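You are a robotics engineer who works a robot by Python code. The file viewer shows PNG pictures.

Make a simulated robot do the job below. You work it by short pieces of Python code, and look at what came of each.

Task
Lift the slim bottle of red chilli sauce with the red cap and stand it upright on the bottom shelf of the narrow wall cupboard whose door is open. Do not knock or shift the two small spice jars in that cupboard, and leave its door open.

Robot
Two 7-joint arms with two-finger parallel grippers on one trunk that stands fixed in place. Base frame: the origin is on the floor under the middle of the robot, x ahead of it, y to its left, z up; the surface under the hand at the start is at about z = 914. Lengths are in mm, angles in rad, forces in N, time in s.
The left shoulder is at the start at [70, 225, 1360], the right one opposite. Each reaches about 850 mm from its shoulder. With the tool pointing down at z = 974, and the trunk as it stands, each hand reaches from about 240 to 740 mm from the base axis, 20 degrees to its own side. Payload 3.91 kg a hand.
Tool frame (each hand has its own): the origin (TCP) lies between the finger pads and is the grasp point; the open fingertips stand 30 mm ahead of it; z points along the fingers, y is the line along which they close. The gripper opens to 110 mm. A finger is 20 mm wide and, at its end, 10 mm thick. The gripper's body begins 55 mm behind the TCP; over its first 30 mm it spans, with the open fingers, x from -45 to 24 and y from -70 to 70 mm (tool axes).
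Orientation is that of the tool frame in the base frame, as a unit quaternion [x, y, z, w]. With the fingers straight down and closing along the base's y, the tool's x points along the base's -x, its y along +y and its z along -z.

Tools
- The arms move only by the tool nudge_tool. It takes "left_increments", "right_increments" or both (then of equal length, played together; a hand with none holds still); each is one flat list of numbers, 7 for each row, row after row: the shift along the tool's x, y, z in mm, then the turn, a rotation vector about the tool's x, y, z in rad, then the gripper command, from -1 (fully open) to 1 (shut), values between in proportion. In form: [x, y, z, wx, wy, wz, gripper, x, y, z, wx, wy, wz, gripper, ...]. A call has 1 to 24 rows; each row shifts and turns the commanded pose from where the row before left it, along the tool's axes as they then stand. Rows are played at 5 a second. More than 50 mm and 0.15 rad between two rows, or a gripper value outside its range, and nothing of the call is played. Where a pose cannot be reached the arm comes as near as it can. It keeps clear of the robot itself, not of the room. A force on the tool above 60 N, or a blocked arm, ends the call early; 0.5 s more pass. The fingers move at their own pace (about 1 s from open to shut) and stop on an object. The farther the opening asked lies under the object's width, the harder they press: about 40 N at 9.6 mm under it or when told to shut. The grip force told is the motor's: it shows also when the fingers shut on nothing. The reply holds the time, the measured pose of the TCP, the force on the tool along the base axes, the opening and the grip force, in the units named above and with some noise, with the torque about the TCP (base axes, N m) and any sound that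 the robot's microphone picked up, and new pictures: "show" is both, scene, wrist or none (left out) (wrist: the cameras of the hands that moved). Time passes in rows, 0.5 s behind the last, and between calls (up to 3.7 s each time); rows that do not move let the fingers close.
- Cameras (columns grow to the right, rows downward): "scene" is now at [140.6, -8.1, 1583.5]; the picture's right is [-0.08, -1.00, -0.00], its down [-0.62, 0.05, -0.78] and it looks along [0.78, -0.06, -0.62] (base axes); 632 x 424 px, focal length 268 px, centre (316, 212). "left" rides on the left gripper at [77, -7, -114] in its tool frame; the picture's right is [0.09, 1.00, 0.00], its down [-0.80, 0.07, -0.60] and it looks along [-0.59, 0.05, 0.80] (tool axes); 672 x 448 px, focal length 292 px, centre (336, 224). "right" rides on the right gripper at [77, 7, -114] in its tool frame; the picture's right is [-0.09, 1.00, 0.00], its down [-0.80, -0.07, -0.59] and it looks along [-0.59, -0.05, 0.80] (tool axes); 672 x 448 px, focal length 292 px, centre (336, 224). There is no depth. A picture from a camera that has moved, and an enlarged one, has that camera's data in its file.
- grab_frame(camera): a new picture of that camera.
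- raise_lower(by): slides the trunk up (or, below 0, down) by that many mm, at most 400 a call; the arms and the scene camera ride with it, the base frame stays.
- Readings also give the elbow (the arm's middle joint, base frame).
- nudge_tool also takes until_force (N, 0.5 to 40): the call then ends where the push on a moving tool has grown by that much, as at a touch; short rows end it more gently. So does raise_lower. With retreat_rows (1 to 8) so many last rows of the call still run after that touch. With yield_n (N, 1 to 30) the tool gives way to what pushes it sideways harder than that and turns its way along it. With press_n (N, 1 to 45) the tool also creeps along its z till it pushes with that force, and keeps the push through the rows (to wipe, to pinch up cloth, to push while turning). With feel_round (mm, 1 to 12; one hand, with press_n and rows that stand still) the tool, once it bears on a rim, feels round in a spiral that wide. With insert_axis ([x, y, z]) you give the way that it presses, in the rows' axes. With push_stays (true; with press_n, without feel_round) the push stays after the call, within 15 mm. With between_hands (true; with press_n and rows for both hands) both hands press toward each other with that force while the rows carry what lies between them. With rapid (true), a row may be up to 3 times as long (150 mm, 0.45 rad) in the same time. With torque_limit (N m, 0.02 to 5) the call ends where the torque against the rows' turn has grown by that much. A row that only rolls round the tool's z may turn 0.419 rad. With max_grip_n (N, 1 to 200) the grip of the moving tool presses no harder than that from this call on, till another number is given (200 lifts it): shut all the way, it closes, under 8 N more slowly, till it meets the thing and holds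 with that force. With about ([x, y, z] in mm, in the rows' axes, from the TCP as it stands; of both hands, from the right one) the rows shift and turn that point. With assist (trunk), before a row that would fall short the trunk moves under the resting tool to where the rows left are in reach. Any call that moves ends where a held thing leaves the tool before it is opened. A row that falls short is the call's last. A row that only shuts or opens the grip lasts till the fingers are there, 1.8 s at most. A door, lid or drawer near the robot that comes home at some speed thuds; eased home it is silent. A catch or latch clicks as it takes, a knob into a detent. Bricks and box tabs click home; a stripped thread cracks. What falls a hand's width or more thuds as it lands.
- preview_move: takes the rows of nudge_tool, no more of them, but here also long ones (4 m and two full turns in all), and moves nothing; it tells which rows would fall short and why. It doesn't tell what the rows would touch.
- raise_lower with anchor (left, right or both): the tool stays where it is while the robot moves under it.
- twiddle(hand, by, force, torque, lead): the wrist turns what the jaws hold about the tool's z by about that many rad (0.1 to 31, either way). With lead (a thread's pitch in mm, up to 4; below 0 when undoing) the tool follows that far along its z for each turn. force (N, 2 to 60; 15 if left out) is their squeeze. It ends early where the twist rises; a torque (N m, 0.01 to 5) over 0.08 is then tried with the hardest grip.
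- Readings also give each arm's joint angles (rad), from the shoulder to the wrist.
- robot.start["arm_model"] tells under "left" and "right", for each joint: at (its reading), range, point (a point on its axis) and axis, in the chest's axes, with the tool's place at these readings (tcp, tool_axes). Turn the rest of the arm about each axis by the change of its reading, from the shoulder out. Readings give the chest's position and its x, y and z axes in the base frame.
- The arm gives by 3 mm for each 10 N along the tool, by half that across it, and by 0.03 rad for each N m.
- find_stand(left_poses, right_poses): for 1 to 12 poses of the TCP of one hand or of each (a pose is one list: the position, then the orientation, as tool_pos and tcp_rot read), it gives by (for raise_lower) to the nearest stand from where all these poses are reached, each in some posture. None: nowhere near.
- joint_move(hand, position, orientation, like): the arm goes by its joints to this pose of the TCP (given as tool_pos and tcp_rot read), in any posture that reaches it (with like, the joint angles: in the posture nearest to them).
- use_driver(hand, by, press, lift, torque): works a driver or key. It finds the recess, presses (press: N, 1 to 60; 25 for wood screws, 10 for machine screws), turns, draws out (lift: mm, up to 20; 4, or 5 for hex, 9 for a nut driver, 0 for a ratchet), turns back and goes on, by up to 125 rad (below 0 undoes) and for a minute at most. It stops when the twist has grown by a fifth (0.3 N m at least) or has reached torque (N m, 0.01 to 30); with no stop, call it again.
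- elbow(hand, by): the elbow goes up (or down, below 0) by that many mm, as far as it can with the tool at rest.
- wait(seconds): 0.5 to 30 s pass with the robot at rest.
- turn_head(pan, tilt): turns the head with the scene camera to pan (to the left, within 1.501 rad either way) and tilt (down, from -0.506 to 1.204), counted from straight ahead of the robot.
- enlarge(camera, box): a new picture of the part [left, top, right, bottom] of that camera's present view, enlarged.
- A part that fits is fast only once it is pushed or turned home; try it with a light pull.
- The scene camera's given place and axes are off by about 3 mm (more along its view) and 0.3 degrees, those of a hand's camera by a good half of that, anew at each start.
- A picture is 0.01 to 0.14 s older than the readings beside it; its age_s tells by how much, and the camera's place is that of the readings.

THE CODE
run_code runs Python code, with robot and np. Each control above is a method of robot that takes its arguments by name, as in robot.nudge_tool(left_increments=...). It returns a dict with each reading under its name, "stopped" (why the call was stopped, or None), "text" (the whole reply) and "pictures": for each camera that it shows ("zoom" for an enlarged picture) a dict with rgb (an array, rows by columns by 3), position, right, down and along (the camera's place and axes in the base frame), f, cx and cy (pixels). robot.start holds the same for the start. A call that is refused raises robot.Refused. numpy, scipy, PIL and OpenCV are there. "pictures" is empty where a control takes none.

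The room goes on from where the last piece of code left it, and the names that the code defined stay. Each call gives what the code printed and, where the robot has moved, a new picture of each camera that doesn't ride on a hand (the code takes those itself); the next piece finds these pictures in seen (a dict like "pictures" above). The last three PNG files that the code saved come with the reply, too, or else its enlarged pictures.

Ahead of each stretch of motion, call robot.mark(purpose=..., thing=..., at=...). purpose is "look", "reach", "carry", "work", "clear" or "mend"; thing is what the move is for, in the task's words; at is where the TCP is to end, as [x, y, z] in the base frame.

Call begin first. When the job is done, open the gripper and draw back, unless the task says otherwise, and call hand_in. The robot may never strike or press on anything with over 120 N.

Request:
begin()

```text
The code runs in /workdir/runs/start0.
clock: 0.0
left_tool_pos: [303.5, 51.3, 1560.6]
left_tcp_rot: [0.0, 1.0, 0.0, -0.001]
left_contact_force: [-0.6, -0.9, 0.2]
left_torque: [-0.02, -0.01, -0.01]
left_grip_width: 109.9
left_finger_force: 0.0
left_joint angles: [2.95, 0.367, -2.199, 1.515, 1.023, 2.009, -1.223]
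left_elbow: [133.9, 318.0, 1640.5]
right_tool_pos: [428.7, -225.0, 1283.2]
right_tcp_rot: [-0.001, 1.0, 0.001, 0.0]
right_contact_force: [0.7, -0.1, -1.1]
right_torque: [-0.01, -0.02, -0.01]
right_grip_width: 109.9
right_finger_force: 0.0
right_joint angles: [-0.408, 2.477, 0.726, 1.984, -1.26, 0.763, 2.628]
right_elbow: [184.5, -397.1, 1576.5]
trunk travel left (down, up): [-855.0, 85.0]
chest position: [3.9, -0.8, 1360.7]
chest axes: [[1.0, 0.0, -0.003], [0.0, 1.0, 0.0006], [0.003, -0.0006, 1.0]]
head pan, tilt: [-0.082, 0.668]
at 0 s; pictures: scene
```

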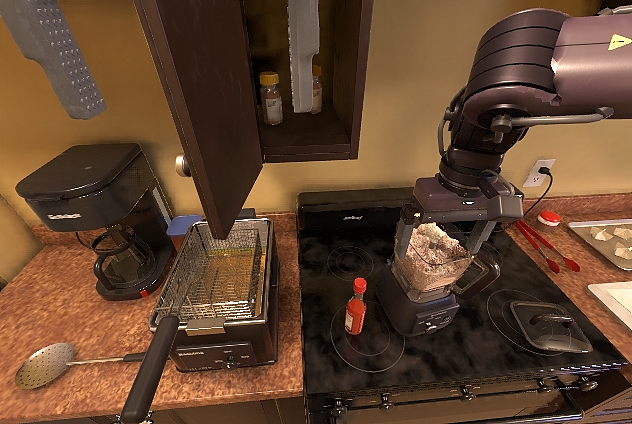

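```python
import json
from PIL import Image
s=robot.start
for k,v in s.items():
    if k not in('pictures','text'): print(k,v)
def sv(p,name): Image.fromarray(p['rgb']).save(name)
for k,p in s['pictures'].items(): print(k,{a:b for a,b in p.items() if a!='rgb'})
P0=s['pictures']['scene']
L0=robot.grab_frame(camera='left')['pictures']['left']; sv(L0,'l0.png')
R0=robot.grab_frame(camera='right')['pictures']['right']; sv(R0,'r0.png')
Image.fromarray(P0['rgb']).resize((1580,1060),Image.LANCZOS).save('s0.png')
for p in (L0,R0): print({a:b for a,b in p.items() if a!='rgb'})
```

```text
stopped None
clock 0.0
left_tool_pos [303.5, 51.3, 1560.6]
left_tcp_rot [0.0, 1.0, 0.0, -0.001]
left_contact_force [-0.6, -0.9, 0.2]
left_torque [-0.02, -0.01, -0.01]
left_grip_width 109.9
left_finger_force 0.0
left_joint angles [2.95, 0.367, -2.199, 1.515, 1.023, 2.009, -1.223]
left_elbow [133.9, 318.0, 1640.5]
right_tool_pos [428.7, -225.0, 1283.2]
right_tcp_rot [-0.001, 1.0, 0.001, 0.0]
right_contact_force [0.7, -0.1, -1.1]
right_torque [-0.01, -0.02, -0.01]
right_grip_width 109.9
right_finger_force 0.0
right_joint angles [-0.408, 2.477, 0.726, 1.984, -1.26, 0.763, 2.628]
right_elbow [184.5, -397.1, 1576.5]
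trunk travel left (down, up) [-855.0, 85.0]
chest position [3.9, -0.8, 1360.7]
chest axes [[1.0, 0.0, -0.003], [0.0, 1.0, 0.0006], [0.003, -0.0006, 1.0]]
head pan, tilt [-0.082, 0.668]
arm_model {'left': {'at': [2.94996, 0.36582, -2.19964, 1.51547, 1.02276, 2.00887, -1.2233], 'range': [[-1.15192, 2.96706], [-0.40143, 2.56563], [-2.56563, 2.56563], [0.03491, 2.51327], [-1.46608, 1.46608], [-2.00713, 2.00713], [-3.00197, 3.00197]], 'point': [[65.9, 155.9, 0.3], [65.9, 225.9, 0.2], [81.7, 258.1, 82.8], [131.0, 318.2, 278.9], [316.4, 117.0, 361.0], [293.1, 53.1, 392.8], [293.4, 53.1, 337.8]], 'axis': [[0.0, -1.0, 0.0006], [-0.9823, 0.0001, 0.1874], [-0.175, -0.3582, -0.9171], [0.755, 0.549, -0.3586], [-0.1399, -0.3994, -0.906], [0.9402, -0.3406, 0.005], [-0.0051, 0.0007, 1.0]], 'slides': [False, False, False, False, False, False, False], 'tcp': [294.1, 53.0, 202.8], 'tool_axes': [[-1.0, 0.0001, -0.0051], [0.0001, 1.0, -0.0007], [0.0051, -0.0007, -1.0]]}, 'right': {'at': [-0.40911, 2.47715, 0.72623, 1.98461, -1.25995, 0.76236, 2.62916], 'range': [[-1.15192, 2.96706], [-0.40143, 2.56563], [-2.56563, 2.56563], [0.03491, 2.51327], [-1.46608, 1.46608], [-2.00713, 2.00713], [-3.00197, 3.00197]], 'point': [[65.9, -154.1, 0.5], [65.9, -224.1, 0.5], [93.9, -279.6, 65.7], [176.2, -398.5, 219.2], [374.5, -198.6, 171.2], [420.0, -224.0, 117.3], [420.4, -224.0, 62.3]], 'axis': [[0.0, -1.0, 0.0006], [-0.9187, 0.0003, 0.3951], [0.311, -0.6162, 0.7236], [-0.4279, 0.589, 0.6855], [0.626, -0.354, 0.6949], [0.4898, 0.8718, 0.0029], [0.0065, -0.0004, -1.0]], 'slides': [False, False, False, False, False, False, False], 'tcp': [421.3, -224.0, -72.7], 'tool_axes': [[-1.0, -0.0006, -0.0065], [-0.0006, 1.0, -0.0004], [0.0065, -0.0004, -1.0]]}}
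scene {'position': array([ 140.6,   -8.1, 1583.5]), 'right': array([-8.180e-02, -9.966e-01, -4.000e-04]), 'down': array([-0.62  ,  0.0512, -0.7829]), 'along': array([ 0.7803, -0.0638, -0.6221]), 'f': 267.9, 'cx': 316.0, 'cy': 212.0, 'age_s': 0.038}
right {'position': array([ 353. , -218.4, 1399.4]), 'right': array([0.0861, 0.9963, 0.002 ]), 'down': array([ 0.8009, -0.0704,  0.5945]), 'along': array([ 0.5925, -0.0496, -0.8041]), 'f': 291.5, 'cx': 336.0, 'cy': 224.0, 'age_s': 0.051}
left {'position': array([ 226.9,   45.3, 1677.4]), 'right': array([-8.700e-02,  9.962e-01,  7.000e-04]), 'down': array([0.8016, 0.0696, 0.5937]), 'along': array([ 0.5914,  0.0523, -0.8046]), 'f': 291.5, 'cx': 336.0, 'cy': 224.0, 'age_s': 0.026}
{'position': array([ 226.9,   45.3, 1677.4]), 'right': array([-8.700e-02,  9.962e-01,  7.000e-04]), 'down': array([0.8016, 0.0696, 0.5937]), 'along': array([ 0.5914,  0.0523, -0.8046]), 'f': 291.5, 'cx': 336.0, 'cy': 224.0, 'age_s': 0.026}
{'position': array([ 353. , -218.4, 1399.4]), 'right': array([0.0861, 0.9963, 0.002 ]), 'down': array([ 0.8009, -0.0704,  0.5945]), 'along': array([ 0.5925, -0.0496, -0.8041]), 'f': 291.5, 'cx': 336.0, 'cy': 224.0, 'age_s': 0.051}
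at 0 s; pictures: l0.png, r0.png, s0.png
```

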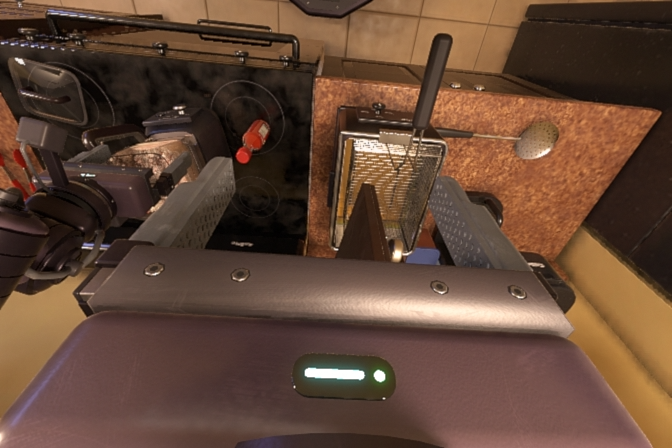

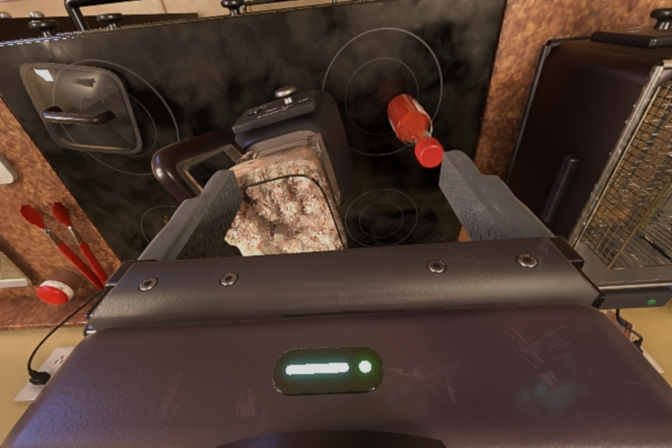

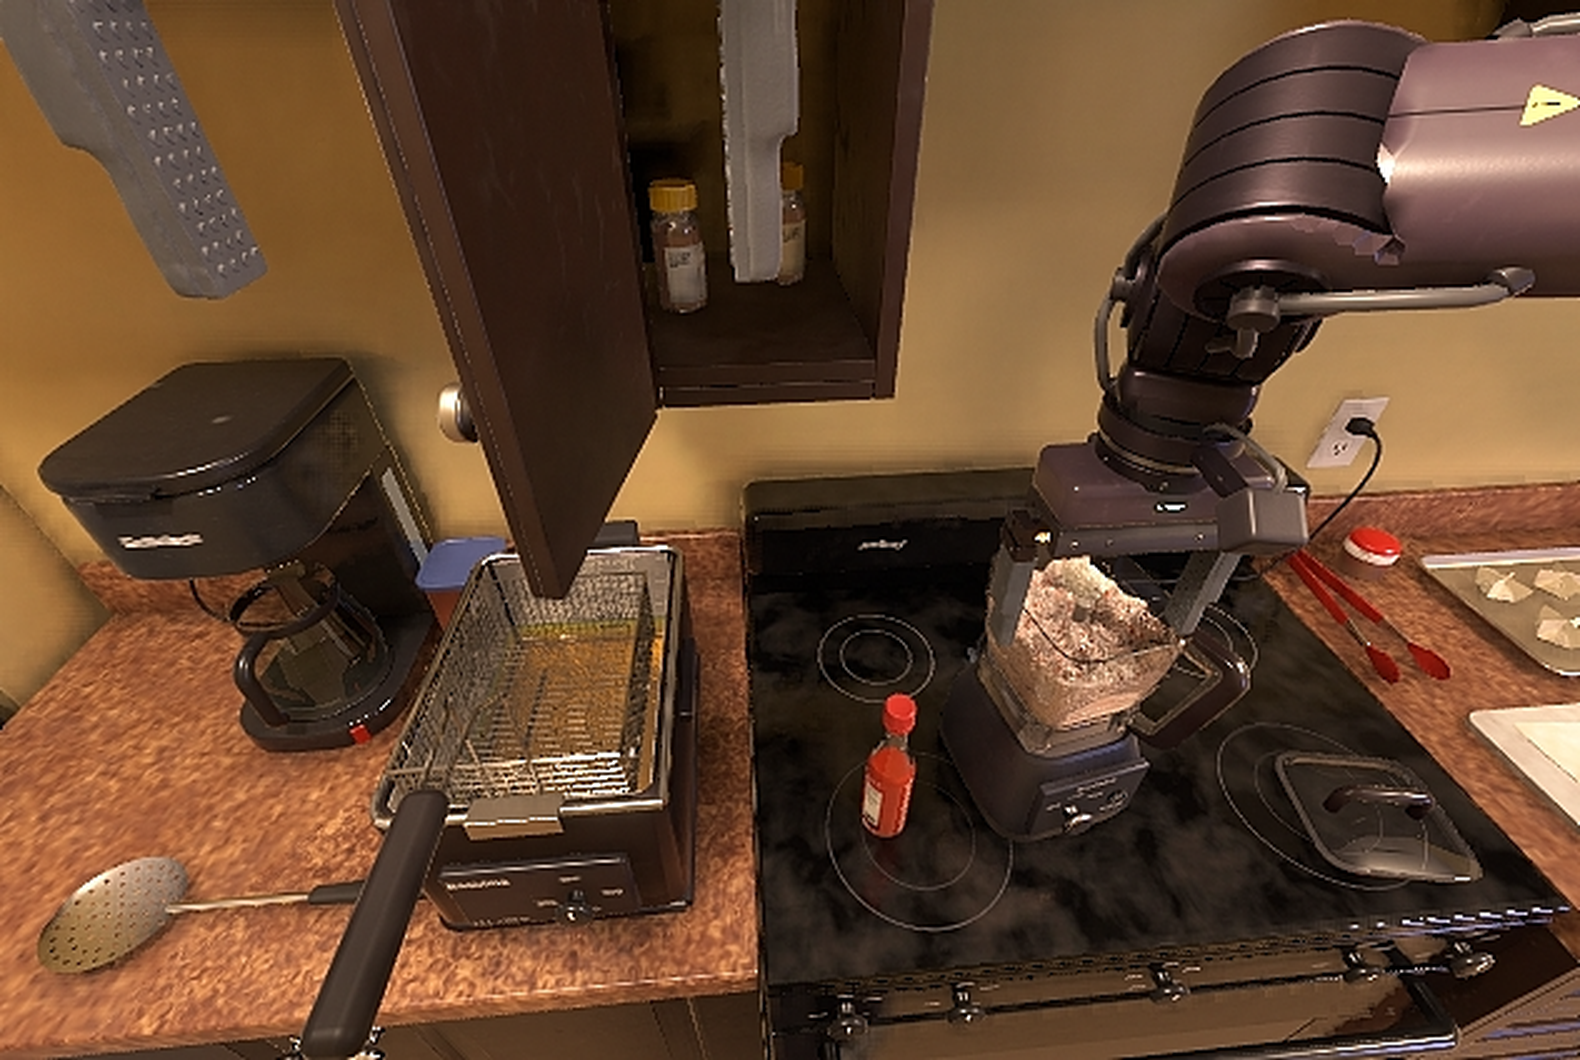

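```python
def zoom(cam,box,name,gain=None):
    p=robot.enlarge(camera=cam,box=box)['pictures']['zoom']
    im=p['rgb']
    if gain: im=(255*(im/255.)**gain).astype(np.uint8)
    Image.fromarray(im).save(name); print(name,im.shape,{a:b for a,b in p.items() if a!='rgb'}); return p
Zb=zoom('scene',[310,265,400,345],'zb.png')
Zc=zoom('scene',[225,40,385,175],'zc.png',0.55)
Zr=zoom('right',[365,80,465,180],'zr.png')
```

```text
zb.png (424, 632, 3) {'position': array([ 140.6,   -8.1, 1583.5]), 'right': array([-8.180e-02, -9.966e-01, -4.000e-04]), 'down': array([-0.62  ,  0.0512, -0.7829]), 'along': array([ 0.7803, -0.0638, -0.6221]), 'f': 1419.7, 'cx': 109.3, 'cy': -280.9, 'age_s': 0.038}
zc.png (424, 632, 3) {'position': array([ 140.6,   -8.1, 1583.5]), 'right': array([-8.180e-02, -9.966e-01, -4.000e-04]), 'down': array([-0.62  ,  0.0512, -0.7829]), 'along': array([ 0.7803, -0.0638, -0.6221]), 'f': 841.3, 'cx': 350.5, 'cy': 540.2, 'age_s': 0.038}
zr.png (448, 672, 3) {'position': array([ 353. , -218.4, 1399.4]), 'right': array([0.0861, 0.9963, 0.002 ]), 'down': array([ 0.8009, -0.0704,  0.5945]), 'along': array([ 0.5925, -0.0496, -0.8041]), 'f': 1306.1, 'cx': -17.9, 'cy': 645.1, 'age_s': 0.051}
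at 0 s; pictures: zb.png, zc.png, zr.png
```

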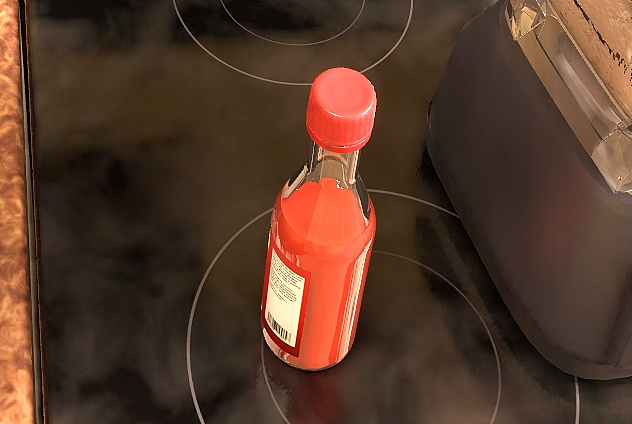

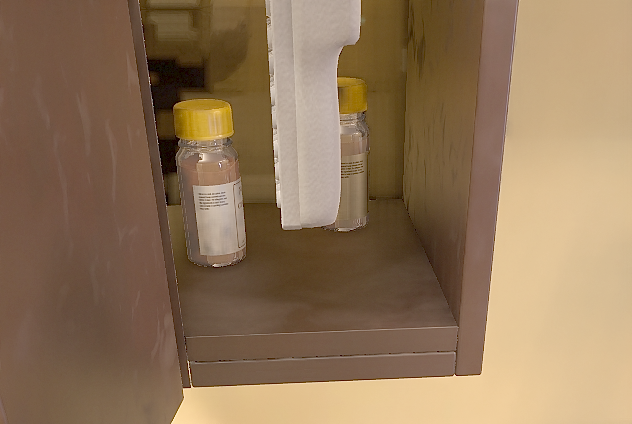

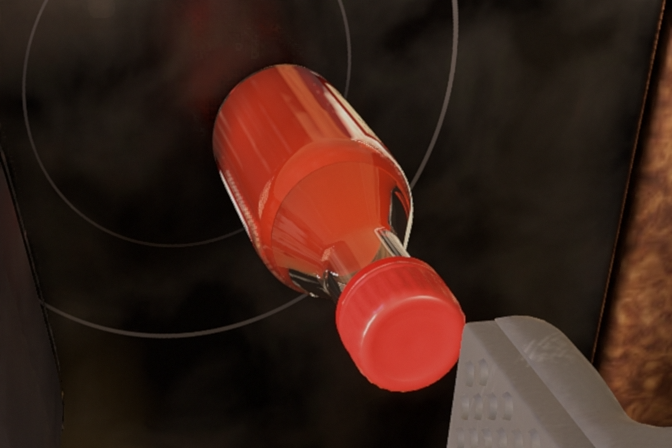

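```python
def ray(p,u,v):
    d=np.array(p['along'])+np.array(p['right'])*(u-p['cx'])/p['f']+np.array(p['down'])*(v-p['cy'])/p['f']
    return np.array(p['position'],float),d/np.linalg.norm(d)
def tri(*obs):
    A=np.zeros((3,3));b=np.zeros(3);rs=[ray(*o) for o in obs]
    for o,d in rs:
        M=np.eye(3)-np.outer(d,d);A+=M;b+=M@o
    x=np.linalg.solve(A,b)
    return x.round(1),[round(np.linalg.norm(np.cross(x-o,d)),1) for o,d in rs]
def onpl(p,u,v,val,ax=2):
    o,d=ray(p,u,v);return (o+d*(val-o[ax])/d[ax]).round(1)
def proj(p,X):
    d=np.array(X,float)-p['position'];z=d@p['along']
    return np.array([p['cx']+p['f']*(d@p['right'])/z,p['cy']+p['f']*(d@p['down'])/z]).T
print('cap top',tri((Zb,344,92),(Zr,411,343)))
Zl=zoom('left',[215,105,290,180],'zl.png')
Zl2=zoom('left',[310,165,440,275],'zl2.png',0.6)
Zd=zoom('scene',[160,120,290,250],'zd.png',0.6)
```

```text
cap top (array([ 484.1, -129.8, 1114.2]), [np.float64(0.9), np.float64(0.9)])
zl.png (448, 672, 3) {'position': array([ 226.9,   45.3, 1677.4]), 'right': array([-8.700e-02,  9.962e-01,  7.000e-04]), 'down': array([0.8016, 0.0696, 0.5937]), 'along': array([ 0.5914,  0.0523, -0.8046]), 'f': 1741.4, 'cx': 834.8, 'cy': 710.8, 'age_s': 0.026}
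zl2.png (448, 672, 3) {'position': array([ 226.9,   45.3, 1677.4]), 'right': array([-8.700e-02,  9.962e-01,  7.000e-04]), 'down': array([0.8016, 0.0696, 0.5937]), 'along': array([ 0.5914,  0.0523, -0.8046]), 'f': 1187.3, 'cx': 177.2, 'cy': 240.3, 'age_s': 0.026}
zd.png (424, 632, 3) {'position': array([ 140.6,   -8.1, 1583.5]), 'right': array([-8.180e-02, -9.966e-01, -4.000e-04]), 'down': array([-0.62  ,  0.0512, -0.7829]), 'along': array([ 0.7803, -0.0638, -0.6221]), 'f': 873.6, 'cx': 612.8, 'cy': 300.1, 'age_s': 0.038}
at 0 s; pictures: zl.png, zl2.png, zd.png
```

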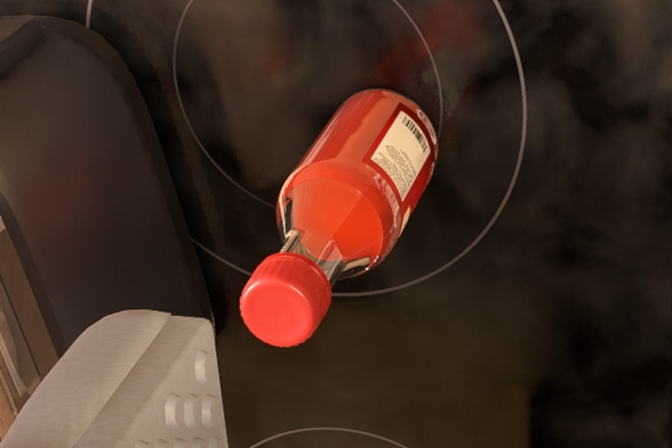

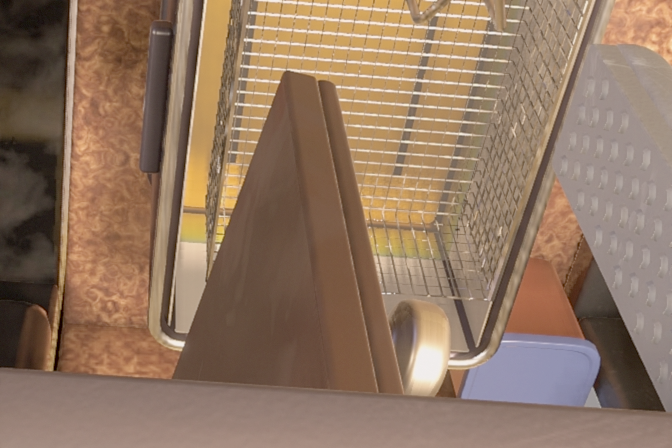

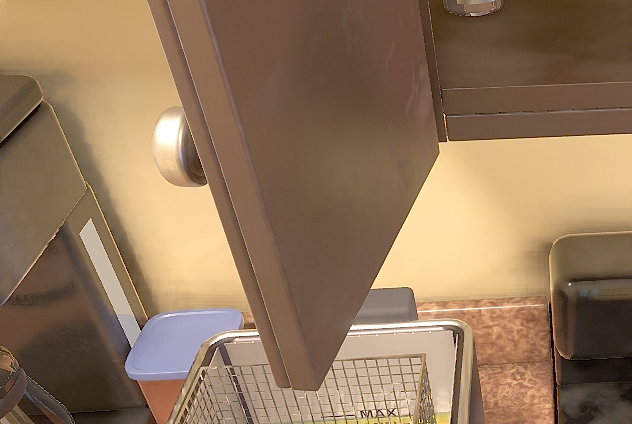

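```python
print('cap top',tri((Zb,344,92),(Zr,411,343),(Zl,277,311)))
dc=tri((Zd,318,390),(Zl2,285,71));print('door inner corner',dc)
print('door outer',tri((Zd,277,386),(Zl2,335,84)))
zb=dc[0][2]
for z in (zb-8,zb,zb+8):
    print(z,'hinge',onpl(Zd,439,152,z),'cab bottom L',onpl(Zc,192,387,z),'R in',onpl(Zc,455,375,z),'R out',onpl(Zc,481,374,z))
# bottle base
for z in (914,930,940,950,960):
    print(z,onpl(Zb,307,371,z),onpl(Zr,280,65,z),onpl(Zl,388,89,z))
# burner centre
print(tri((P0,368,338),(R0,382,92),(L0,248,117)))
```

```text
cap top (array([ 488.3, -128.2, 1108.4]), [np.float64(3.5), np.float64(0.9), np.float64(3.1)])
door inner corner (array([ 414.3,   96.2, 1324.1]), [np.float64(2.1), np.float64(2.1)])
door outer (array([ 417.2,  113.6, 1325. ]), [np.float64(2.0), np.float64(2.0)])
1316.1 hinge [ 633.4   60.6 1316.1] cab bottom L [ 647.3   55.8 1316.1] R in [ 649.7 -120.9 1316.1] R out [ 649.7 -138.8 1316.1]
1324.1 hinge [ 618.6   58.6 1324.1] cab bottom L [ 632.2   53.9 1324.1] R in [ 634.5 -117.6 1324.1] R out [ 634.5 -134.9 1324.1]
1332.1 hinge [ 603.9   56.5 1332.1] cab bottom L [ 617.    52.  1332.1] R in [ 619.3 -114.2 1332.1] R out [ 619.3 -131.  1332.1]
914 [ 470.8 -130.2  914. ] [ 469.6 -123.4  914. ] [ 472.8 -126.   914. ]
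930 [ 463.  -127.3  930. ] [ 465.7 -126.6  930. ] [ 467.6 -122.4  930. ]
940 [ 458.  -125.5  940. ] [ 463.3 -128.5  940. ] [ 464.4 -120.2  940. ]
950 [ 453.1 -123.7  950. ] [ 460.9 -130.5  950. ] [ 461.2 -117.9  950. ]
960 [ 448.2 -121.8  960. ] [ 458.5 -132.4  960. ] [ 458.  -115.7  960. ]
(array([ 460.6, -158.9,  923.8]), [np.float64(6.7), np.float64(2.3), np.float64(5.1)])
at 0 s; pictures: none, as the robot has not moved
```

```python
robot.mark(purpose='look',thing='narrow wall cupboard',at=s['right_tool_pos'])
r=robot.turn_head(pan=-0.12,tilt=0.25)
print(r['text'])
P1=r['pictures']['scene'];print({a:b for a,b in P1.items() if a!='rgb'})
def big(p,name,g=0.6,k=2.5):
    im=(255*(p['rgb']/255.)**g).astype(np.uint8)
    Image.fromarray(im).resize((int(im.shape[1]*k),int(im.shape[0]*k)),Image.LANCZOS).save(name)
big(P1,'s1.png')
```

```text
clock: 1.3
left_tool_pos: [303.3, 51.5, 1560.2]
left_tcp_rot: [0.0, 1.0, 0.001, -0.001]
left_contact_force: [0.1, -0.6, 0.3]
left_torque: [-0.02, -0.01, -0.01]
left_grip_width: 109.9
left_finger_force: 0.1
left_joint angles: [2.95, 0.367, -2.199, 1.517, 1.023, 2.009, -1.222]
left_elbow: [133.9, 318.0, 1640.5]
right_tool_pos: [429.5, -224.3, 1284.8]
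right_tcp_rot: [-0.001, 1.0, 0.001, 0.0]
right_contact_force: [0.5, 0.0, -0.4]
right_torque: [-0.03, 0.0, 0.01]
right_grip_width: 109.9
right_finger_force: 0.1
right_joint angles: [-0.41, 2.478, 0.726, 1.981, -1.26, 0.764, 2.628]
right_elbow: [181.6, -400.9, 1581.8]
trunk travel left (down, up): [-855.0, 85.0]
chest position: [3.9, -0.8, 1360.6]
chest axes: [[1.0, 0.0, -0.003], [0.0, 1.0, 0.0006], [0.003, -0.0006, 1.0]]
head pan, tilt: [-0.12, 0.25]
{'position': array([ 147.6,  -12.2, 1621.6]), 'right': array([-1.196e-01, -9.928e-01, -3.000e-04]), 'down': array([-0.2484,  0.0302, -0.9682]), 'along': array([ 0.9612, -0.1158, -0.2502]), 'f': 267.9, 'cx': 316.0, 'cy': 212.0, 'age_s': 0.05}
at 1 s; pictures: scene, s1.png
```

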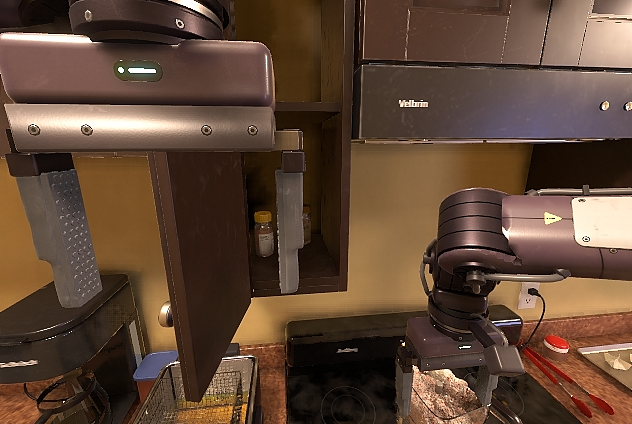

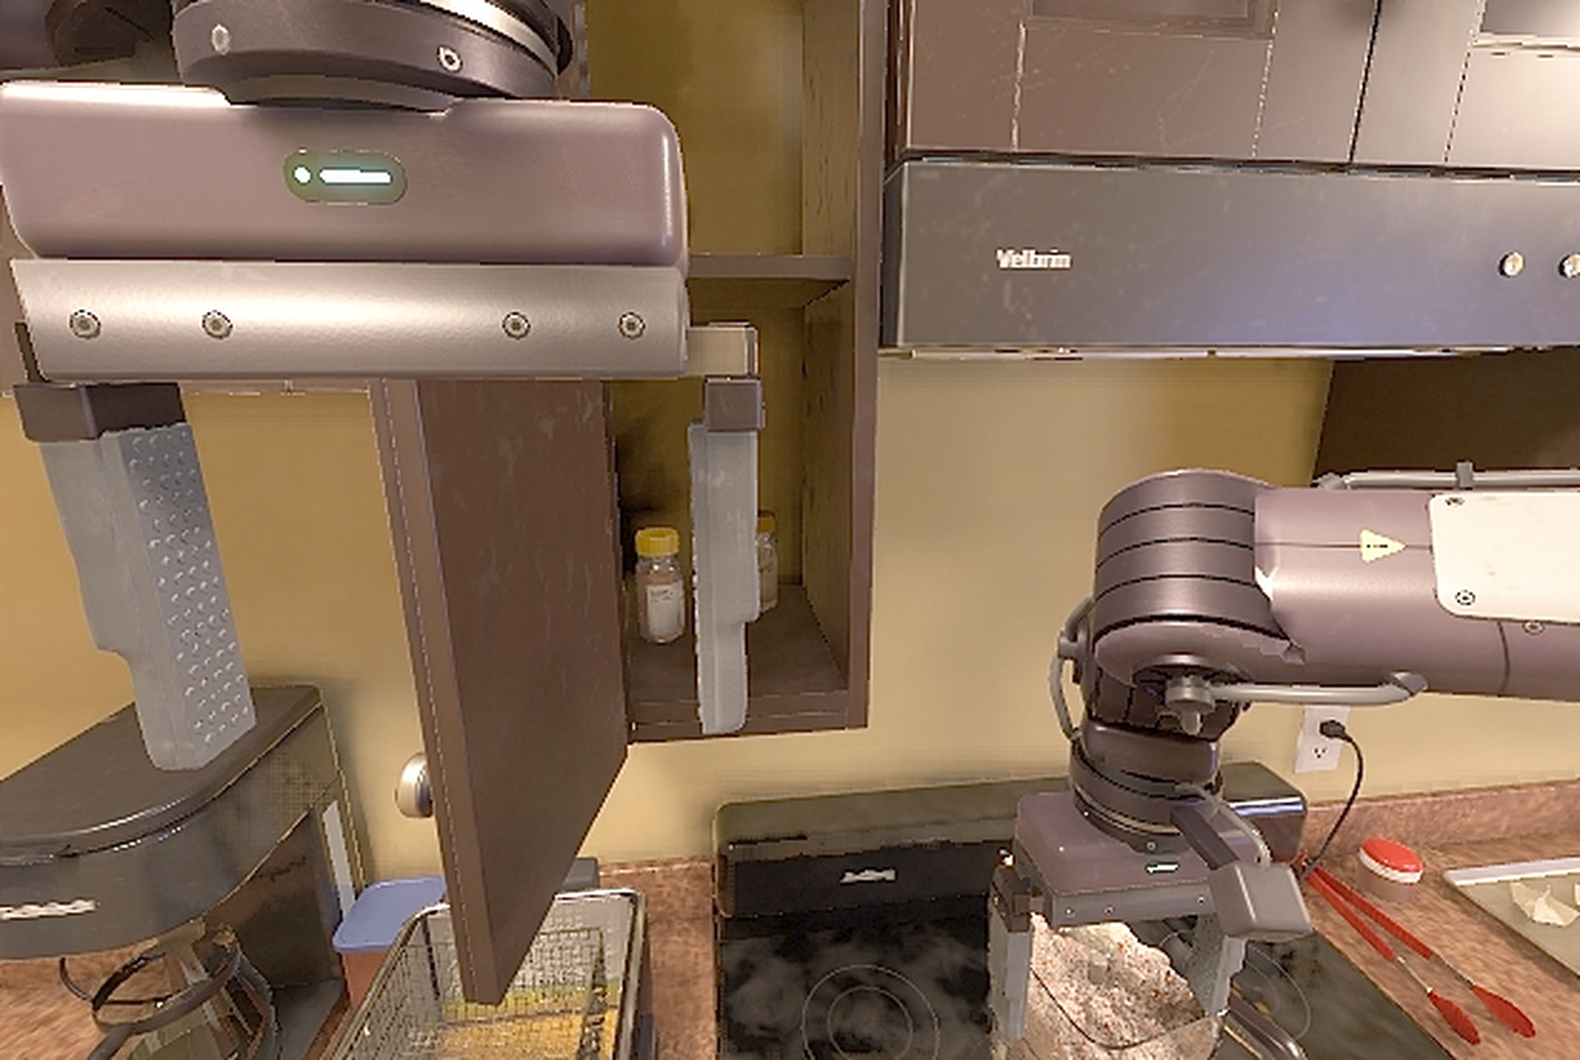

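```python
Zc1=zoom('scene',[235,195,365,305],'zc1.png',0.55)
Zc2=zoom('scene',[280,50,420,160],'zc2.png',0.55)
Zd1=zoom('scene',[150,330,260,410],'zd1.png',0.55)
```

```text
zc1.png (424, 632, 3) {'position': array([ 147.6,  -12.2, 1621.6]), 'right': array([-1.196e-01, -9.928e-01, -3.000e-04]), 'down': array([-0.2484,  0.0302, -0.9682]), 'along': array([ 0.9612, -0.1158, -0.2502]), 'f': 1032.5, 'cx': 377.7, 'cy': 65.5, 'age_s': 0.05}
zc2.png (424, 632, 3) {'position': array([ 147.6,  -12.2, 1621.6]), 'right': array([-1.196e-01, -9.928e-01, -3.000e-04]), 'down': array([-0.2484,  0.0302, -0.9682]), 'along': array([ 0.9612, -0.1158, -0.2502]), 'f': 1032.5, 'cx': 184.9, 'cy': 624.4, 'age_s': 0.05}
zd1.png (424, 632, 3) {'position': array([ 147.6,  -12.2, 1621.6]), 'right': array([-1.196e-01, -9.928e-01, -3.000e-04]), 'down': array([-0.2484,  0.0302, -0.9682]), 'along': array([ 0.9612, -0.1158, -0.2502]), 'f': 1419.7, 'cx': 904.3, 'cy': -625.4, 'age_s': 0.05}
at 1 s; pictures: zc1.png, zc2.png, zd1.png
```

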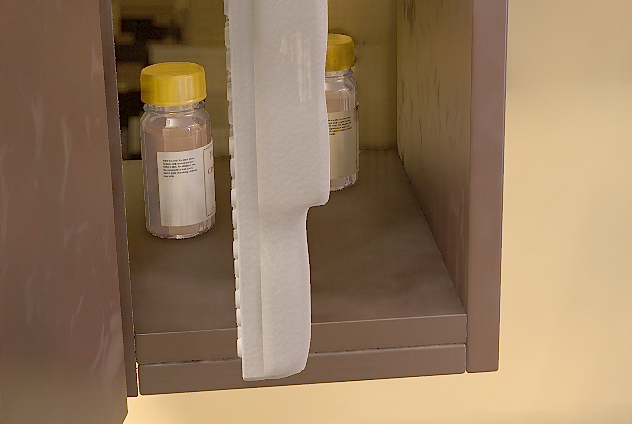

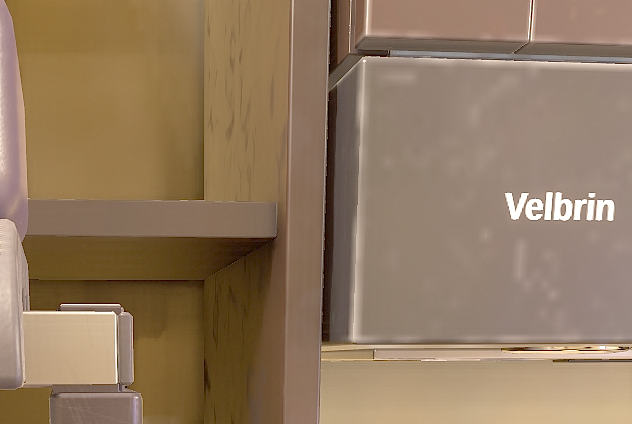

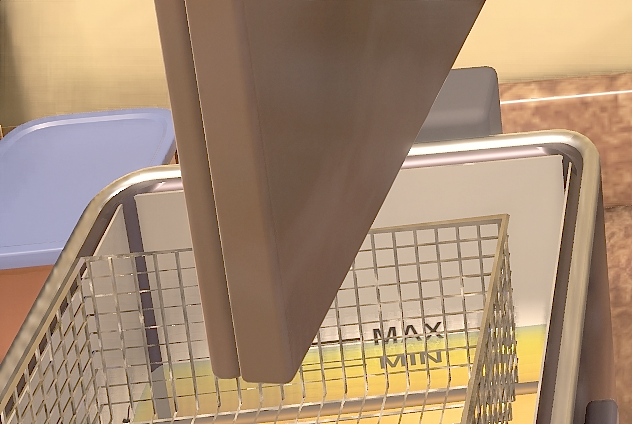

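```python
print('door',tri((Zd,318,390),(Zd1,291,382)),tri((Zd,318,390),(Zd1,291,382),(Zl2,285,71)))
print('R out',tri((Zc,481,374),(Zc1,498,370)))
print('R in',tri((Zc,455,375),(Zc1,466,372)))
print('L in',tri((Zc,192,387),(Zc1,140,395)))
print('shelf front R',tri((Zc,458,326),(Zc1,467,314)))
print('shelf front L',tri((Zc,186,337),(Zc1,135,334)))
print('shelf back R',tri((Zc,403,198),(Zc1,397,149)))
print('jar1 top',tri((Zc,202,105),(Zc1,172,69)))
for xf in (625,633,645):
    print(xf,'shelf top',onpl(Zc,458,326,xf,0),onpl(Zc1,467,314,xf,0),onpl(Zc,186,337,xf,0),'upper shelf',onpl(Zc2,277,238,xf,0))
zs=1358
print('jar1 front',onpl(Zc,217,267,zs),onpl(Zc1,180,239,zs),'jar2 front',onpl(Zc,346,232,zs),'back',onpl(Zc,403,198,zs))
print('hood',onpl(Zc2,352,342,-137,1),onpl(Zc2,362,58,-137,1))
print('blender base',[onpl(Zb,u,v,920) for u,v in [(427,140),(470,250),(545,360),(600,380)]])
print('blender base R',[onpl(R0,u,v,920) for u,v in [(335,100),(351,160),(352,195)]])
print('stove front',onpl(P0,306,394,920),onpl(P0,628,362,920),onpl(L0,316,62,920))
print('fryer',tri((P0,267,320),(L0,340,133)),tri((P0,271,219),(L0,331,248)))
print('fryer handle',tri((P0,134,418),(L0,442,38)))
```

```text
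door (array([ 401.7,   89.4, 1337. ]), [np.float64(0.0), np.float64(0.0)]) (array([ 415.2,   96. , 1322.5]), [np.float64(1.7), np.float64(1.3), np.float64(2.6)])
R out (array([ 626. , -133.4, 1328.5]), [np.float64(0.6), np.float64(0.6)])
R in (array([ 626.1, -116.2, 1328.4]), [np.float64(0.5), np.float64(0.5)])
L in (array([ 628.1,   52.9, 1326.2]), [np.float64(0.5), np.float64(0.5)])
shelf front R (array([ 627.1, -116. , 1361.7]), [np.float64(0.8), np.float64(0.8)])
shelf front L (array([ 632.7,   53.6, 1358.3]), [np.float64(0.0), np.float64(0.0)])
shelf back R (array([ 889.5, -115.8, 1362.1]), [np.float64(0.7), np.float64(0.7)])
jar1 top (array([ 775.5,   40.4, 1460. ]), [np.float64(0.2), np.float64(0.2)])
625 shelf top [ 625.  -114.7 1362.7] [ 625.  -116.4 1362.7] [ 625.    52.7 1361.8] upper shelf [ 625.  -110.9 1672.9]
633 shelf top [ 633.  -116.5 1359.1] [ 633.  -118.1 1358.4] [ 633.    53.7 1358.2] upper shelf [ 633.  -112.5 1673.7]
645 shelf top [ 645.  -119.1 1353.6] [ 645.  -120.7 1351.8] [ 645.    55.2 1352.7] upper shelf [ 645. -115. 1675.]
jar1 front [ 750.4   39.5 1358. ] [ 749.3   38.5 1358. ] jar2 front [ 818.4  -60.  1358. ] back [ 903.5 -117.1 1358. ]
hood [ 590.2 -137.  1628. ] [ 591.7 -137.  1737.4]
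blender base [array([ 589.7, -219.1,  920. ]), array([ 523.2, -224.1,  920. ]), array([ 463.8, -243.8,  920. ]), array([ 452.2, -266.6,  920. ])]
blender base R [array([ 467.1, -228.9,  920. ]), array([ 569. , -209.6,  920. ]), array([ 640.5, -211.7,  920. ])]
stove front [348.8  -3.4 920. ] [ 351.9 -755.9  920. ] [328.3   8.8 920. ]
fryer (array([ 434.7,   69.7, 1075.6]), [np.float64(2.7), np.float64(2.7)]) (array([ 747.8,   75.8, 1081. ]), [np.float64(2.0), np.float64(2.0)])
fryer handle (array([ 246.6,  187.4, 1219.4]), [np.float64(1.5), np.float64(1.5)])
at 1 s; pictures: none, as the robot has not moved
```

```python
from scipy.spatial.transform import Rotation as Rot, Slerp
print('blender rim',tri((P0,430,266),(R0,311,179)))
print('left hand body',onpl(P1,275,130,280,0),onpl(P1,273,50,280,0),onpl(P1,305,160,295,0),onpl(P1,224,20,303,0))
M=s['arm_model']['right']; CH=np.array(s['chest position']); CA=np.array(s['chest axes']).T
lo,hi=np.array(M['range']).T
def fk(q,dz=0):
    R=np.eye(3);t=np.zeros(3);pts=[];axs=[]
    for i in range(7):
        p=np.array(M['point'][i]);a=np.array(M['axis'][i]);a=a/np.linalg.norm(a)
        pts.append(R@p+t);axs.append(R@a)
        Ri=Rot.from_rotvec(a*(q[i]-M['at'][i])).as_matrix()
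        t=R@(p-Ri@p)+t;R=R@Ri
    tcp=R@np.array(M['tcp'])+t;Rt=R@np.array(M['tool_axes']).T
    c=CH+[0,0,dz]
    return CA@tcp+c,CA@Rt,np.array(pts)@CA.T+c,np.array(axs)@CA.T
q0=np.array(r['right_joint angles'])
print(fk(q0)[0],fk(q0)[2].round())
def ori(pitch,yaw=0,up=False):
    # pitch: deg below horizontal
    R=Rot.from_euler('z',yaw,degrees=True)*Rot.from_euler('y',90+pitch,degrees=True)
    if up:R=R*Rot.from_euler('z',180,degrees=True)
    return R
def ik(q,p,R,n=60):
    q=q.copy()
    for _ in range(n):
        t,Rt,pts,axs=fk(q)
        e=np.r_[(p-t)/300,(R*Rot.from_matrix(Rt).inv()).as_rotvec()]
        J=np.vstack([np.cross(axs,t-pts).T/300,axs.T])
        m=np.minimum(q-lo,hi-q);w=np.clip(m/0.4,0.02,1)
        W=np.diag(w)
        dq=W@J.T@np.linalg.solve(J@W@J.T+1e-4*np.eye(6),e)
        q=np.clip(q+np.clip(dq,-.1,.1),lo,hi)
        if np.linalg.norm(e)<1e-4:break
    return q,np.linalg.norm(e)
rng=np.random.default_rng(0)
for name,p in (('grasp',[488,-128,1005]),('place',[690,-32,1445])):
  for up in (False,True):
    sols=[]
    for i in range(60):
        q,e=ik(rng.uniform(lo,hi),np.array(p),ori(22,0,up),120)
        if e<1e-3: sols.append((np.linalg.norm(q-q0),q))
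    sols.sort(key=lambda a:a[0]);print(name,up,len(sols))
    for d,q in sols[::max(1,len(sols)//6)]: print('  ',round(d,2),q.round(2),fk(q)[2][3].round())
```

```text
blender rim (array([ 458.4, -249. , 1188.5]), [np.float64(3.3), np.float64(3.3)])
left hand body [ 280.    -8.8 1627.4] [ 280.    -9.2 1660.9] [ 295.   -24.  1612.6] [ 303.    14.6 1680. ]
[ 425.68313477 -224.77171724 1287.02174622] [[  70. -155. 1361.]
 [  70. -225. 1361.]
 [  98. -280. 1426.]
 [ 181. -399. 1579.]
 [ 380. -200. 1531.]
 [ 425. -225. 1477.]
 [ 425. -225. 1422.]]
grasp False 21
   4.27 [-0.21  0.38 -0.67  2.    0.7  -0.5   0.11] [  26. -323. 1080.]
   4.46 [ 0.28  0.71 -1.28  1.96  1.03 -0.72  0.45] [ 141. -405. 1131.]
   4.5 [ 0.34  0.73 -1.36  1.96  1.06 -0.75  0.48] [ 154. -409. 1139.]
   4.6 [-0.5  -0.36 -0.15  2.03  0.11 -0.35 -0.41] [ -47. -117. 1106.]
   5.14 [ 1.    0.69 -2.14  1.92  1.3  -1.03  0.82] [ 268. -403. 1221.]
   5.53 [ 1.31  0.52 -2.54  1.91  1.36 -1.22  1.09] [ 323. -364. 1277.]
   7.25 [ 1.67  0.11 -2.57  1.95 -1.12 -1.38 -2.59] [ 369. -246. 1374.]
grasp True 35
   3.4 [-0.39  0.04 -0.39  2.02  0.43 -0.4   3.  ] [ -28. -229. 1077.]
   3.47 [-0.51 -0.4  -0.12  2.03  0.08 -0.34  2.7 ] [ -46. -105. 1110.]
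   5.45 [ 1.67  0.11 -2.57  1.95 -1.12 -1.38  0.56] [ 370. -246. 1374.]
   5.55 [ 1.69  0.18 -2.57  1.98 -0.89 -1.4   0.3 ] [ 367. -268. 1379.]
   6.58 [ 0.25  0.7  -1.25  1.96  1.02 -0.71 -2.71] [ 136. -403. 1128.]
   6.61 [-0.18  0.42 -0.72  1.99  0.73 -0.52 -3.  ] [  35. -334. 1083.]
   6.76 [ 0.73  0.75 -1.81  1.94  1.21 -0.9  -2.47] [ 221. -415. 1184.]
place False 24
   4.0 [ 1.63  0.23 -0.93  1.32 -1.3  -1.06  2.11] [ 364. -278. 1390.]
   4.09 [ 1.32  0.08 -0.53  1.41 -0.97 -1.41  1.48] [ 364. -240. 1302.]
   4.39 [ 1.18  0.04 -0.52  1.5  -0.33 -1.47  0.85] [ 354. -227. 1263.]
   4.95 [ 1.15 -0.02 -0.6   1.5   0.43 -1.47  0.18] [ 350. -206. 1254.]
   5.36 [ 1.16 -0.11 -0.61  1.43  0.85 -1.43 -0.24] [ 349. -180. 1259.]
   5.9 [ 1.17 -0.4  -0.36  1.32  1.28 -1.17 -0.87] [ 329. -102. 1270.]
place True 38
   4.5 [ 1.16 -0.09 -0.61  1.45  0.76 -1.44  3.  ] [ 350. -187. 1257.]
   4.5 [ 1.16 -0.09 -0.61  1.45  0.76 -1.44  3.  ] [ 350. -187. 1257.]
   4.76 [ 1.17 -0.38 -0.39  1.33  1.27 -1.2   2.3 ] [ 331. -107. 1270.]
   4.76 [ 1.17 -0.4  -0.36  1.32  1.28 -1.17  2.26] [ 329. -101. 1270.]
   5.44 [ 1.57  0.2  -0.84  1.32 -1.29 -1.14 -1.11] [ 367. -271. 1374.]
   6.4 [ 1.18  0.04 -0.52  1.51 -0.28 -1.48 -2.34] [ 354. -226. 1261.]
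   7.1 [ 1.15 -0.03 -0.61  1.49  0.47 -1.47 -3.  ] [ 350. -204. 1254.]
at 1 s; pictures: none, as the robot has not moved
```

```python
from scipy.interpolate import CubicSpline, PchipInterpolator
def rows_from(p0,R0_,poses,grips):
    rows=[];p=np.array(p0,float);R=R0_
    for (pn,Rn),g in zip(poses,grips):
        d=R.inv().apply(np.array(pn)-p);w=(R.inv()*Rn).as_rotvec()
        rows+=[*map(float,d),*map(float,w),float(g)];p=np.array(pn,float);R=Rn
    return rows
pc=np.array(r['right_tool_pos']);Rc=Rot.from_quat(r['right_tcp_rot'])
for pitch in (15,25,35):
    poses=[([400,-170,1240],ori(70)),([390,-135,1140],ori(45)),([405,-128,1045],ori(pitch)),([488,-128,1005],ori(pitch)),([488,-128,1200],ori(pitch)),([540,-80,1455],ori(pitch)),([590,-32,1460],ori(pitch)),([690,-32,1445],ori(pitch))]
    pv=robot.preview_move(right_increments=rows_from(pc,Rc,poses,[-1]*len(poses)))
    print(pitch,pv['text']);print([k for k in pv])
```

```text
15 right hand would fall short: row 1, 2, 3, 4, 5, 6, 7, 8 (row 1: joint 7 at its end (1 is at the shoulder); short by 3.0 mm and 0.017 rad; another posture of the arm reaches the last pose; with assist the robot looks for a place from which the rows are in reach)
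['stopped', 'text', 'right hand would fall short', 'pictures']
25 right hand would fall short: row 1, 2, 3, 4, 5, 6, 7, 8 (row 1: joint 7 at its end (1 is at the shoulder); short by 3.0 mm and 0.017 rad; another posture of the arm reaches the last pose; with assist the robot looks for a place from which the rows are in reach)
['stopped', 'text', 'right hand would fall short', 'pictures']
35 right hand would fall short: row 1, 2, 3, 4, 5, 6, 7, 8 (row 1: joint 7 at its end (1 is at the shoulder); short by 3.0 mm and 0.017 rad; another posture of the arm reaches the last pose; with assist the robot looks for a place from which the rows are in reach)
['stopped', 'text', 'right hand would fall short', 'pictures']
at 1 s; pictures: scene
```

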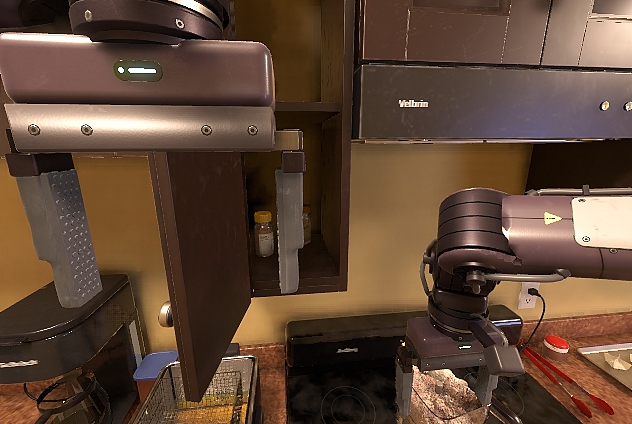

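```python
def fam(p,R,seed,ns=25):
    out=[]
    for i in range(ns):
        q,e=ik(np.clip(seed+rng.normal(0,.4,7),lo,hi),np.array(p,float),R,120)
        if e<1e-3: out.append(q)
    out.sort(key=lambda q:q[1]);return out
def showpath(qa,qb,n=11):
    for t in np.linspace(0,1,n):
        q=qa+(qb-qa)*t;tc,Rt,pts,_=fk(q)
        print('   ',round(t,1),'tcp',tc.round(),'z',Rt[:,2].round(2),'x',Rt[:,0].round(2),'wrist',pts[5].round(),'elb',pts[3].round())
for up in (False,True):
    F=fam([390,-135,1060],ori(22,0,up),np.array([-.3,.3,-.5,2.1,.6,-.4,2.9 if up else 0]))
    print(up);[print(q.round(2)) for q in F[::4]]
    qb=min(F,key=lambda q:abs(q[1]-(0.0 if up else .45)));print('->',qb.round(2));showpath(q0,qb)
for sg in (1,-1):
    def o2(p,roll):return ori(p)*Rot.from_euler('z',sg*roll,degrees=True)
    pitch=22
    poses=[([400,-170,1260],o2(70,70)),([380,-135,1170],o2(45,140)),([405,-128,1045],o2(pitch,180)),([488,-128,1005],o2(pitch,180)),([488,-128,1200],o2(pitch,180)),([540,-80,1455],o2(pitch,180)),([590,-32,1460],o2(pitch,180)),([690,-32,1445],o2(pitch,180))]
    print(sg,robot.preview_move(right_increments=rows_from(pc,Rc,poses,[-1]*len(poses)))['text'])
```

```text
False
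[-0.89 -0.24 -0.34  2.39  0.19 -0.31 -0.43]
[-0.74  0.12 -0.5   2.38  0.55 -0.35 -0.28]
[-0.58  0.37 -0.67  2.36  0.8  -0.4  -0.17]
[-0.53  0.42 -0.72  2.36  0.86 -0.42 -0.15]
[-0.41  0.54 -0.84  2.35  1.   -0.46 -0.1 ]
[-0.34  0.59 -0.91  2.35  1.07 -0.48 -0.07]
[-0.06  0.72 -1.21  2.33  1.3  -0.57  0.  ]
-> [-0.51  0.44 -0.73  2.36  0.88 -0.43 -0.14]
    0.0 tcp [ 426. -225. 1287.] z [ 0.  0. -1.] x [-1.  0. -0.] wrist [ 425. -225. 1477.] elb [ 181. -399. 1579.]
    0.1 tcp [ 444. -243. 1241.] z [ 0.07  0.21 -0.98] x [-0.97 -0.23 -0.12] wrist [ 431. -283. 1427.] elb [ 168. -447. 1539.]
    0.2 tcp [ 455. -247. 1196.] z [ 0.16  0.41 -0.9 ] x [-0.87 -0.37 -0.33] wrist [ 424. -325. 1367.] elb [ 149. -484. 1491.]
    0.3 tcp [ 460. -238. 1158.] z [ 0.28  0.57 -0.77] x [-0.73 -0.4  -0.56] wrist [ 406. -348. 1304.] elb [ 127. -510. 1437.]
    0.4 tcp [ 461. -222. 1130.] z [ 0.43  0.68 -0.6 ] x [-0.55 -0.33 -0.77] wrist [ 381. -351. 1243.] elb [ 101. -523. 1380.]
    0.5 tcp [ 461. -203. 1112.] z [ 0.58  0.7  -0.41] x [-0.37 -0.23 -0.9 ] wrist [ 350. -337. 1190.] elb [  73. -523. 1322.]
    0.6 tcp [ 458. -188. 1102.] z [ 0.74  0.63 -0.25] x [-0.21 -0.14 -0.97] wrist [ 319. -308. 1149.] elb [  44. -509. 1267.]
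    0.7 tcp [ 452. -177. 1095.] z [ 0.86  0.48 -0.15] x [-0.12 -0.09 -0.99] wrist [ 288. -268. 1123.] elb [  15. -483. 1216.]
    0.8 tcp [ 439. -168. 1086.] z [ 0.95  0.29 -0.14] x [-0.12 -0.07 -0.99] wrist [ 259. -224. 1112.] elb [ -11. -444. 1172.]
    0.9 tcp [ 419. -157. 1073.] z [ 0.97  0.11 -0.22] x [-0.22 -0.05 -0.98] wrist [ 235. -178. 1115.] elb [ -35. -396. 1137.]
    1.0 tcp [ 390. -135. 1060.] z [ 0.93 -0.   -0.37] x [-0.37  0.   -0.93] wrist [ 214. -135. 1131.] elb [ -54. -341. 1112.]
True
[-0.87 -0.17 -0.37  2.39  0.26 -0.31  2.74]
[-0.74  0.11 -0.49  2.38  0.53 -0.35  2.86]
[-0.7   0.19 -0.54  2.37  0.61 -0.36  2.89]
[-0.62  0.31 -0.62  2.37  0.74 -0.39  2.94]
[-0.54  0.41 -0.71  2.36  0.85 -0.42  2.99]
[-0.51  0.44 -0.74  2.36  0.89 -0.43  3.  ]
[-0.51  0.44 -0.74  2.36  0.89 -0.43  3.  ]
-> [-0.81 -0.04 -0.42  2.38  0.38 -0.33  2.79]
    0.0 tcp [ 426. -225. 1287.] z [ 0.  0. -1.] x [-1.  0. -0.] wrist [ 425. -225. 1477.] elb [ 181. -399. 1579.]
    0.1 tcp [ 435. -246. 1236.] z [ 0.04  0.23 -0.97] x [-1.    0.08 -0.02] wrist [ 429. -290. 1420.] elb [ 168. -456. 1527.]
    0.2 tcp [ 436. -251. 1183.] z [ 0.1   0.44 -0.89] x [-0.98  0.19 -0.01] wrist [ 417. -335. 1352.] elb [ 145. -497. 1464.]
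    0.3 tcp [ 430. -241. 1136.] z [ 0.2   0.62 -0.76] x [-0.94  0.34  0.03] wrist [ 392. -358. 1280.] elb [ 113. -520. 1397.]
    0.4 tcp [ 422. -220. 1100.] z [ 0.34  0.73 -0.6 ] x [-0.86  0.5   0.12] wrist [ 358. -358. 1213.] elb [  73. -524. 1330.]
    0.5 tcp [ 415. -195. 1076.] z [ 0.5   0.75 -0.43] x [-0.73  0.63  0.26] wrist [ 320. -338. 1157.] elb [  28. -508. 1267.]
    0.6 tcp [ 411. -172. 1064.] z [ 0.67  0.69 -0.28] x [-0.54  0.71  0.44] wrist [ 283. -302. 1119.] elb [ -17. -472. 1214.]
    0.7 tcp [ 408. -155. 1060.] z [ 0.82  0.54 -0.2 ] x [-0.31  0.7   0.64] wrist [ 252. -258. 1098.] elb [ -60. -421. 1173.]
    0.8 tcp [ 404. -145. 1060.] z [ 0.92  0.35 -0.19] x [-0.05  0.58  0.82] wrist [ 230. -211. 1095.] elb [ -96. -356. 1147.]
    0.9 tcp [ 399. -139. 1060.] z [ 0.96  0.15 -0.25] x [0.19 0.33 0.92] wrist [ 217. -168. 1108.] elb [-122. -282. 1137.]
    1.0 tcp [ 390. -135. 1060.] z [ 0.93  0.   -0.37] x [ 0.37 -0.    0.93] wrist [ 214. -135. 1131.] elb [-135. -205. 1142.]
1 right hand would fall short: row 1, 2, 3, 4, 5, 6, 7, 8 (row 1: joint 5, 7 at its end (1 is at the shoulder); short by 49.0 mm and 0.908 rad; another posture of the arm reaches the last pose; with assist the robot looks for a place from which the rows are in reach)
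-1 right hand would fall short: row 2, 3, 4, 5, 6, 7, 8 (row 2: joint 4, 5 at its end (1 is at the shoulder); short by 47.0 mm and 0.628 rad; another posture of the arm reaches the last pose; with assist the robot looks for a place from which the rows are in reach)
at 1 s; pictures: scene
```

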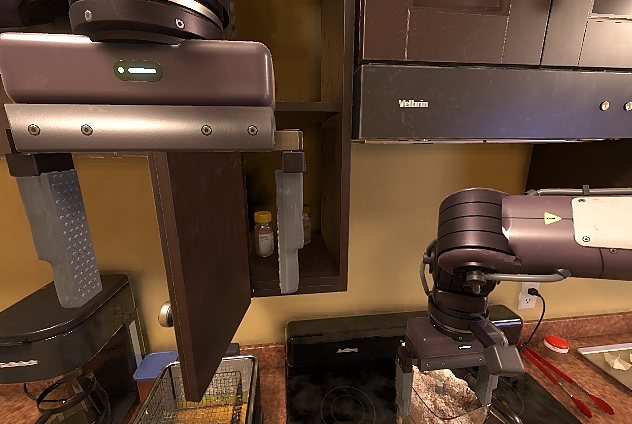

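```python
Zrb=zoom('right',[140,70,370,265],'zrb.png',0.6)
Zlb=zoom('left',[70,90,240,220],'zlb.png',0.6)
im=(255*(P0['rgb'][200:350,360:520]/255.)**.6).astype(np.uint8)
Image.fromarray(im).resize((960,900),Image.LANCZOS).save('pb.png')
Pb=dict(P0);Pb.update(f=P0['f']*6,cx=(P0['cx']-360)*6,cy=(P0['cy']-200)*6)
```

```text
zrb.png (448, 672, 3) {'position': array([ 354.4, -218.2, 1399.3]), 'right': array([0.087 , 0.9962, 0.0012]), 'down': array([ 0.8017, -0.0707,  0.5935]), 'along': array([ 0.5913, -0.0506, -0.8048]), 'f': 669.8, 'cx': 522.1, 'cy': 353.8, 'age_s': 0.03}
zlb.png (448, 672, 3) {'position': array([ 226.8,   45.4, 1677.1]), 'right': array([-0.087 ,  0.9962,  0.0013]), 'down': array([0.8022, 0.0693, 0.593 ]), 'along': array([ 0.5907,  0.0527, -0.8051]), 'f': 1004.7, 'cx': 959.8, 'cy': 461.8, 'age_s': 0.038}
at 1 s; pictures: zrb.png, zlb.png, pb.png
```

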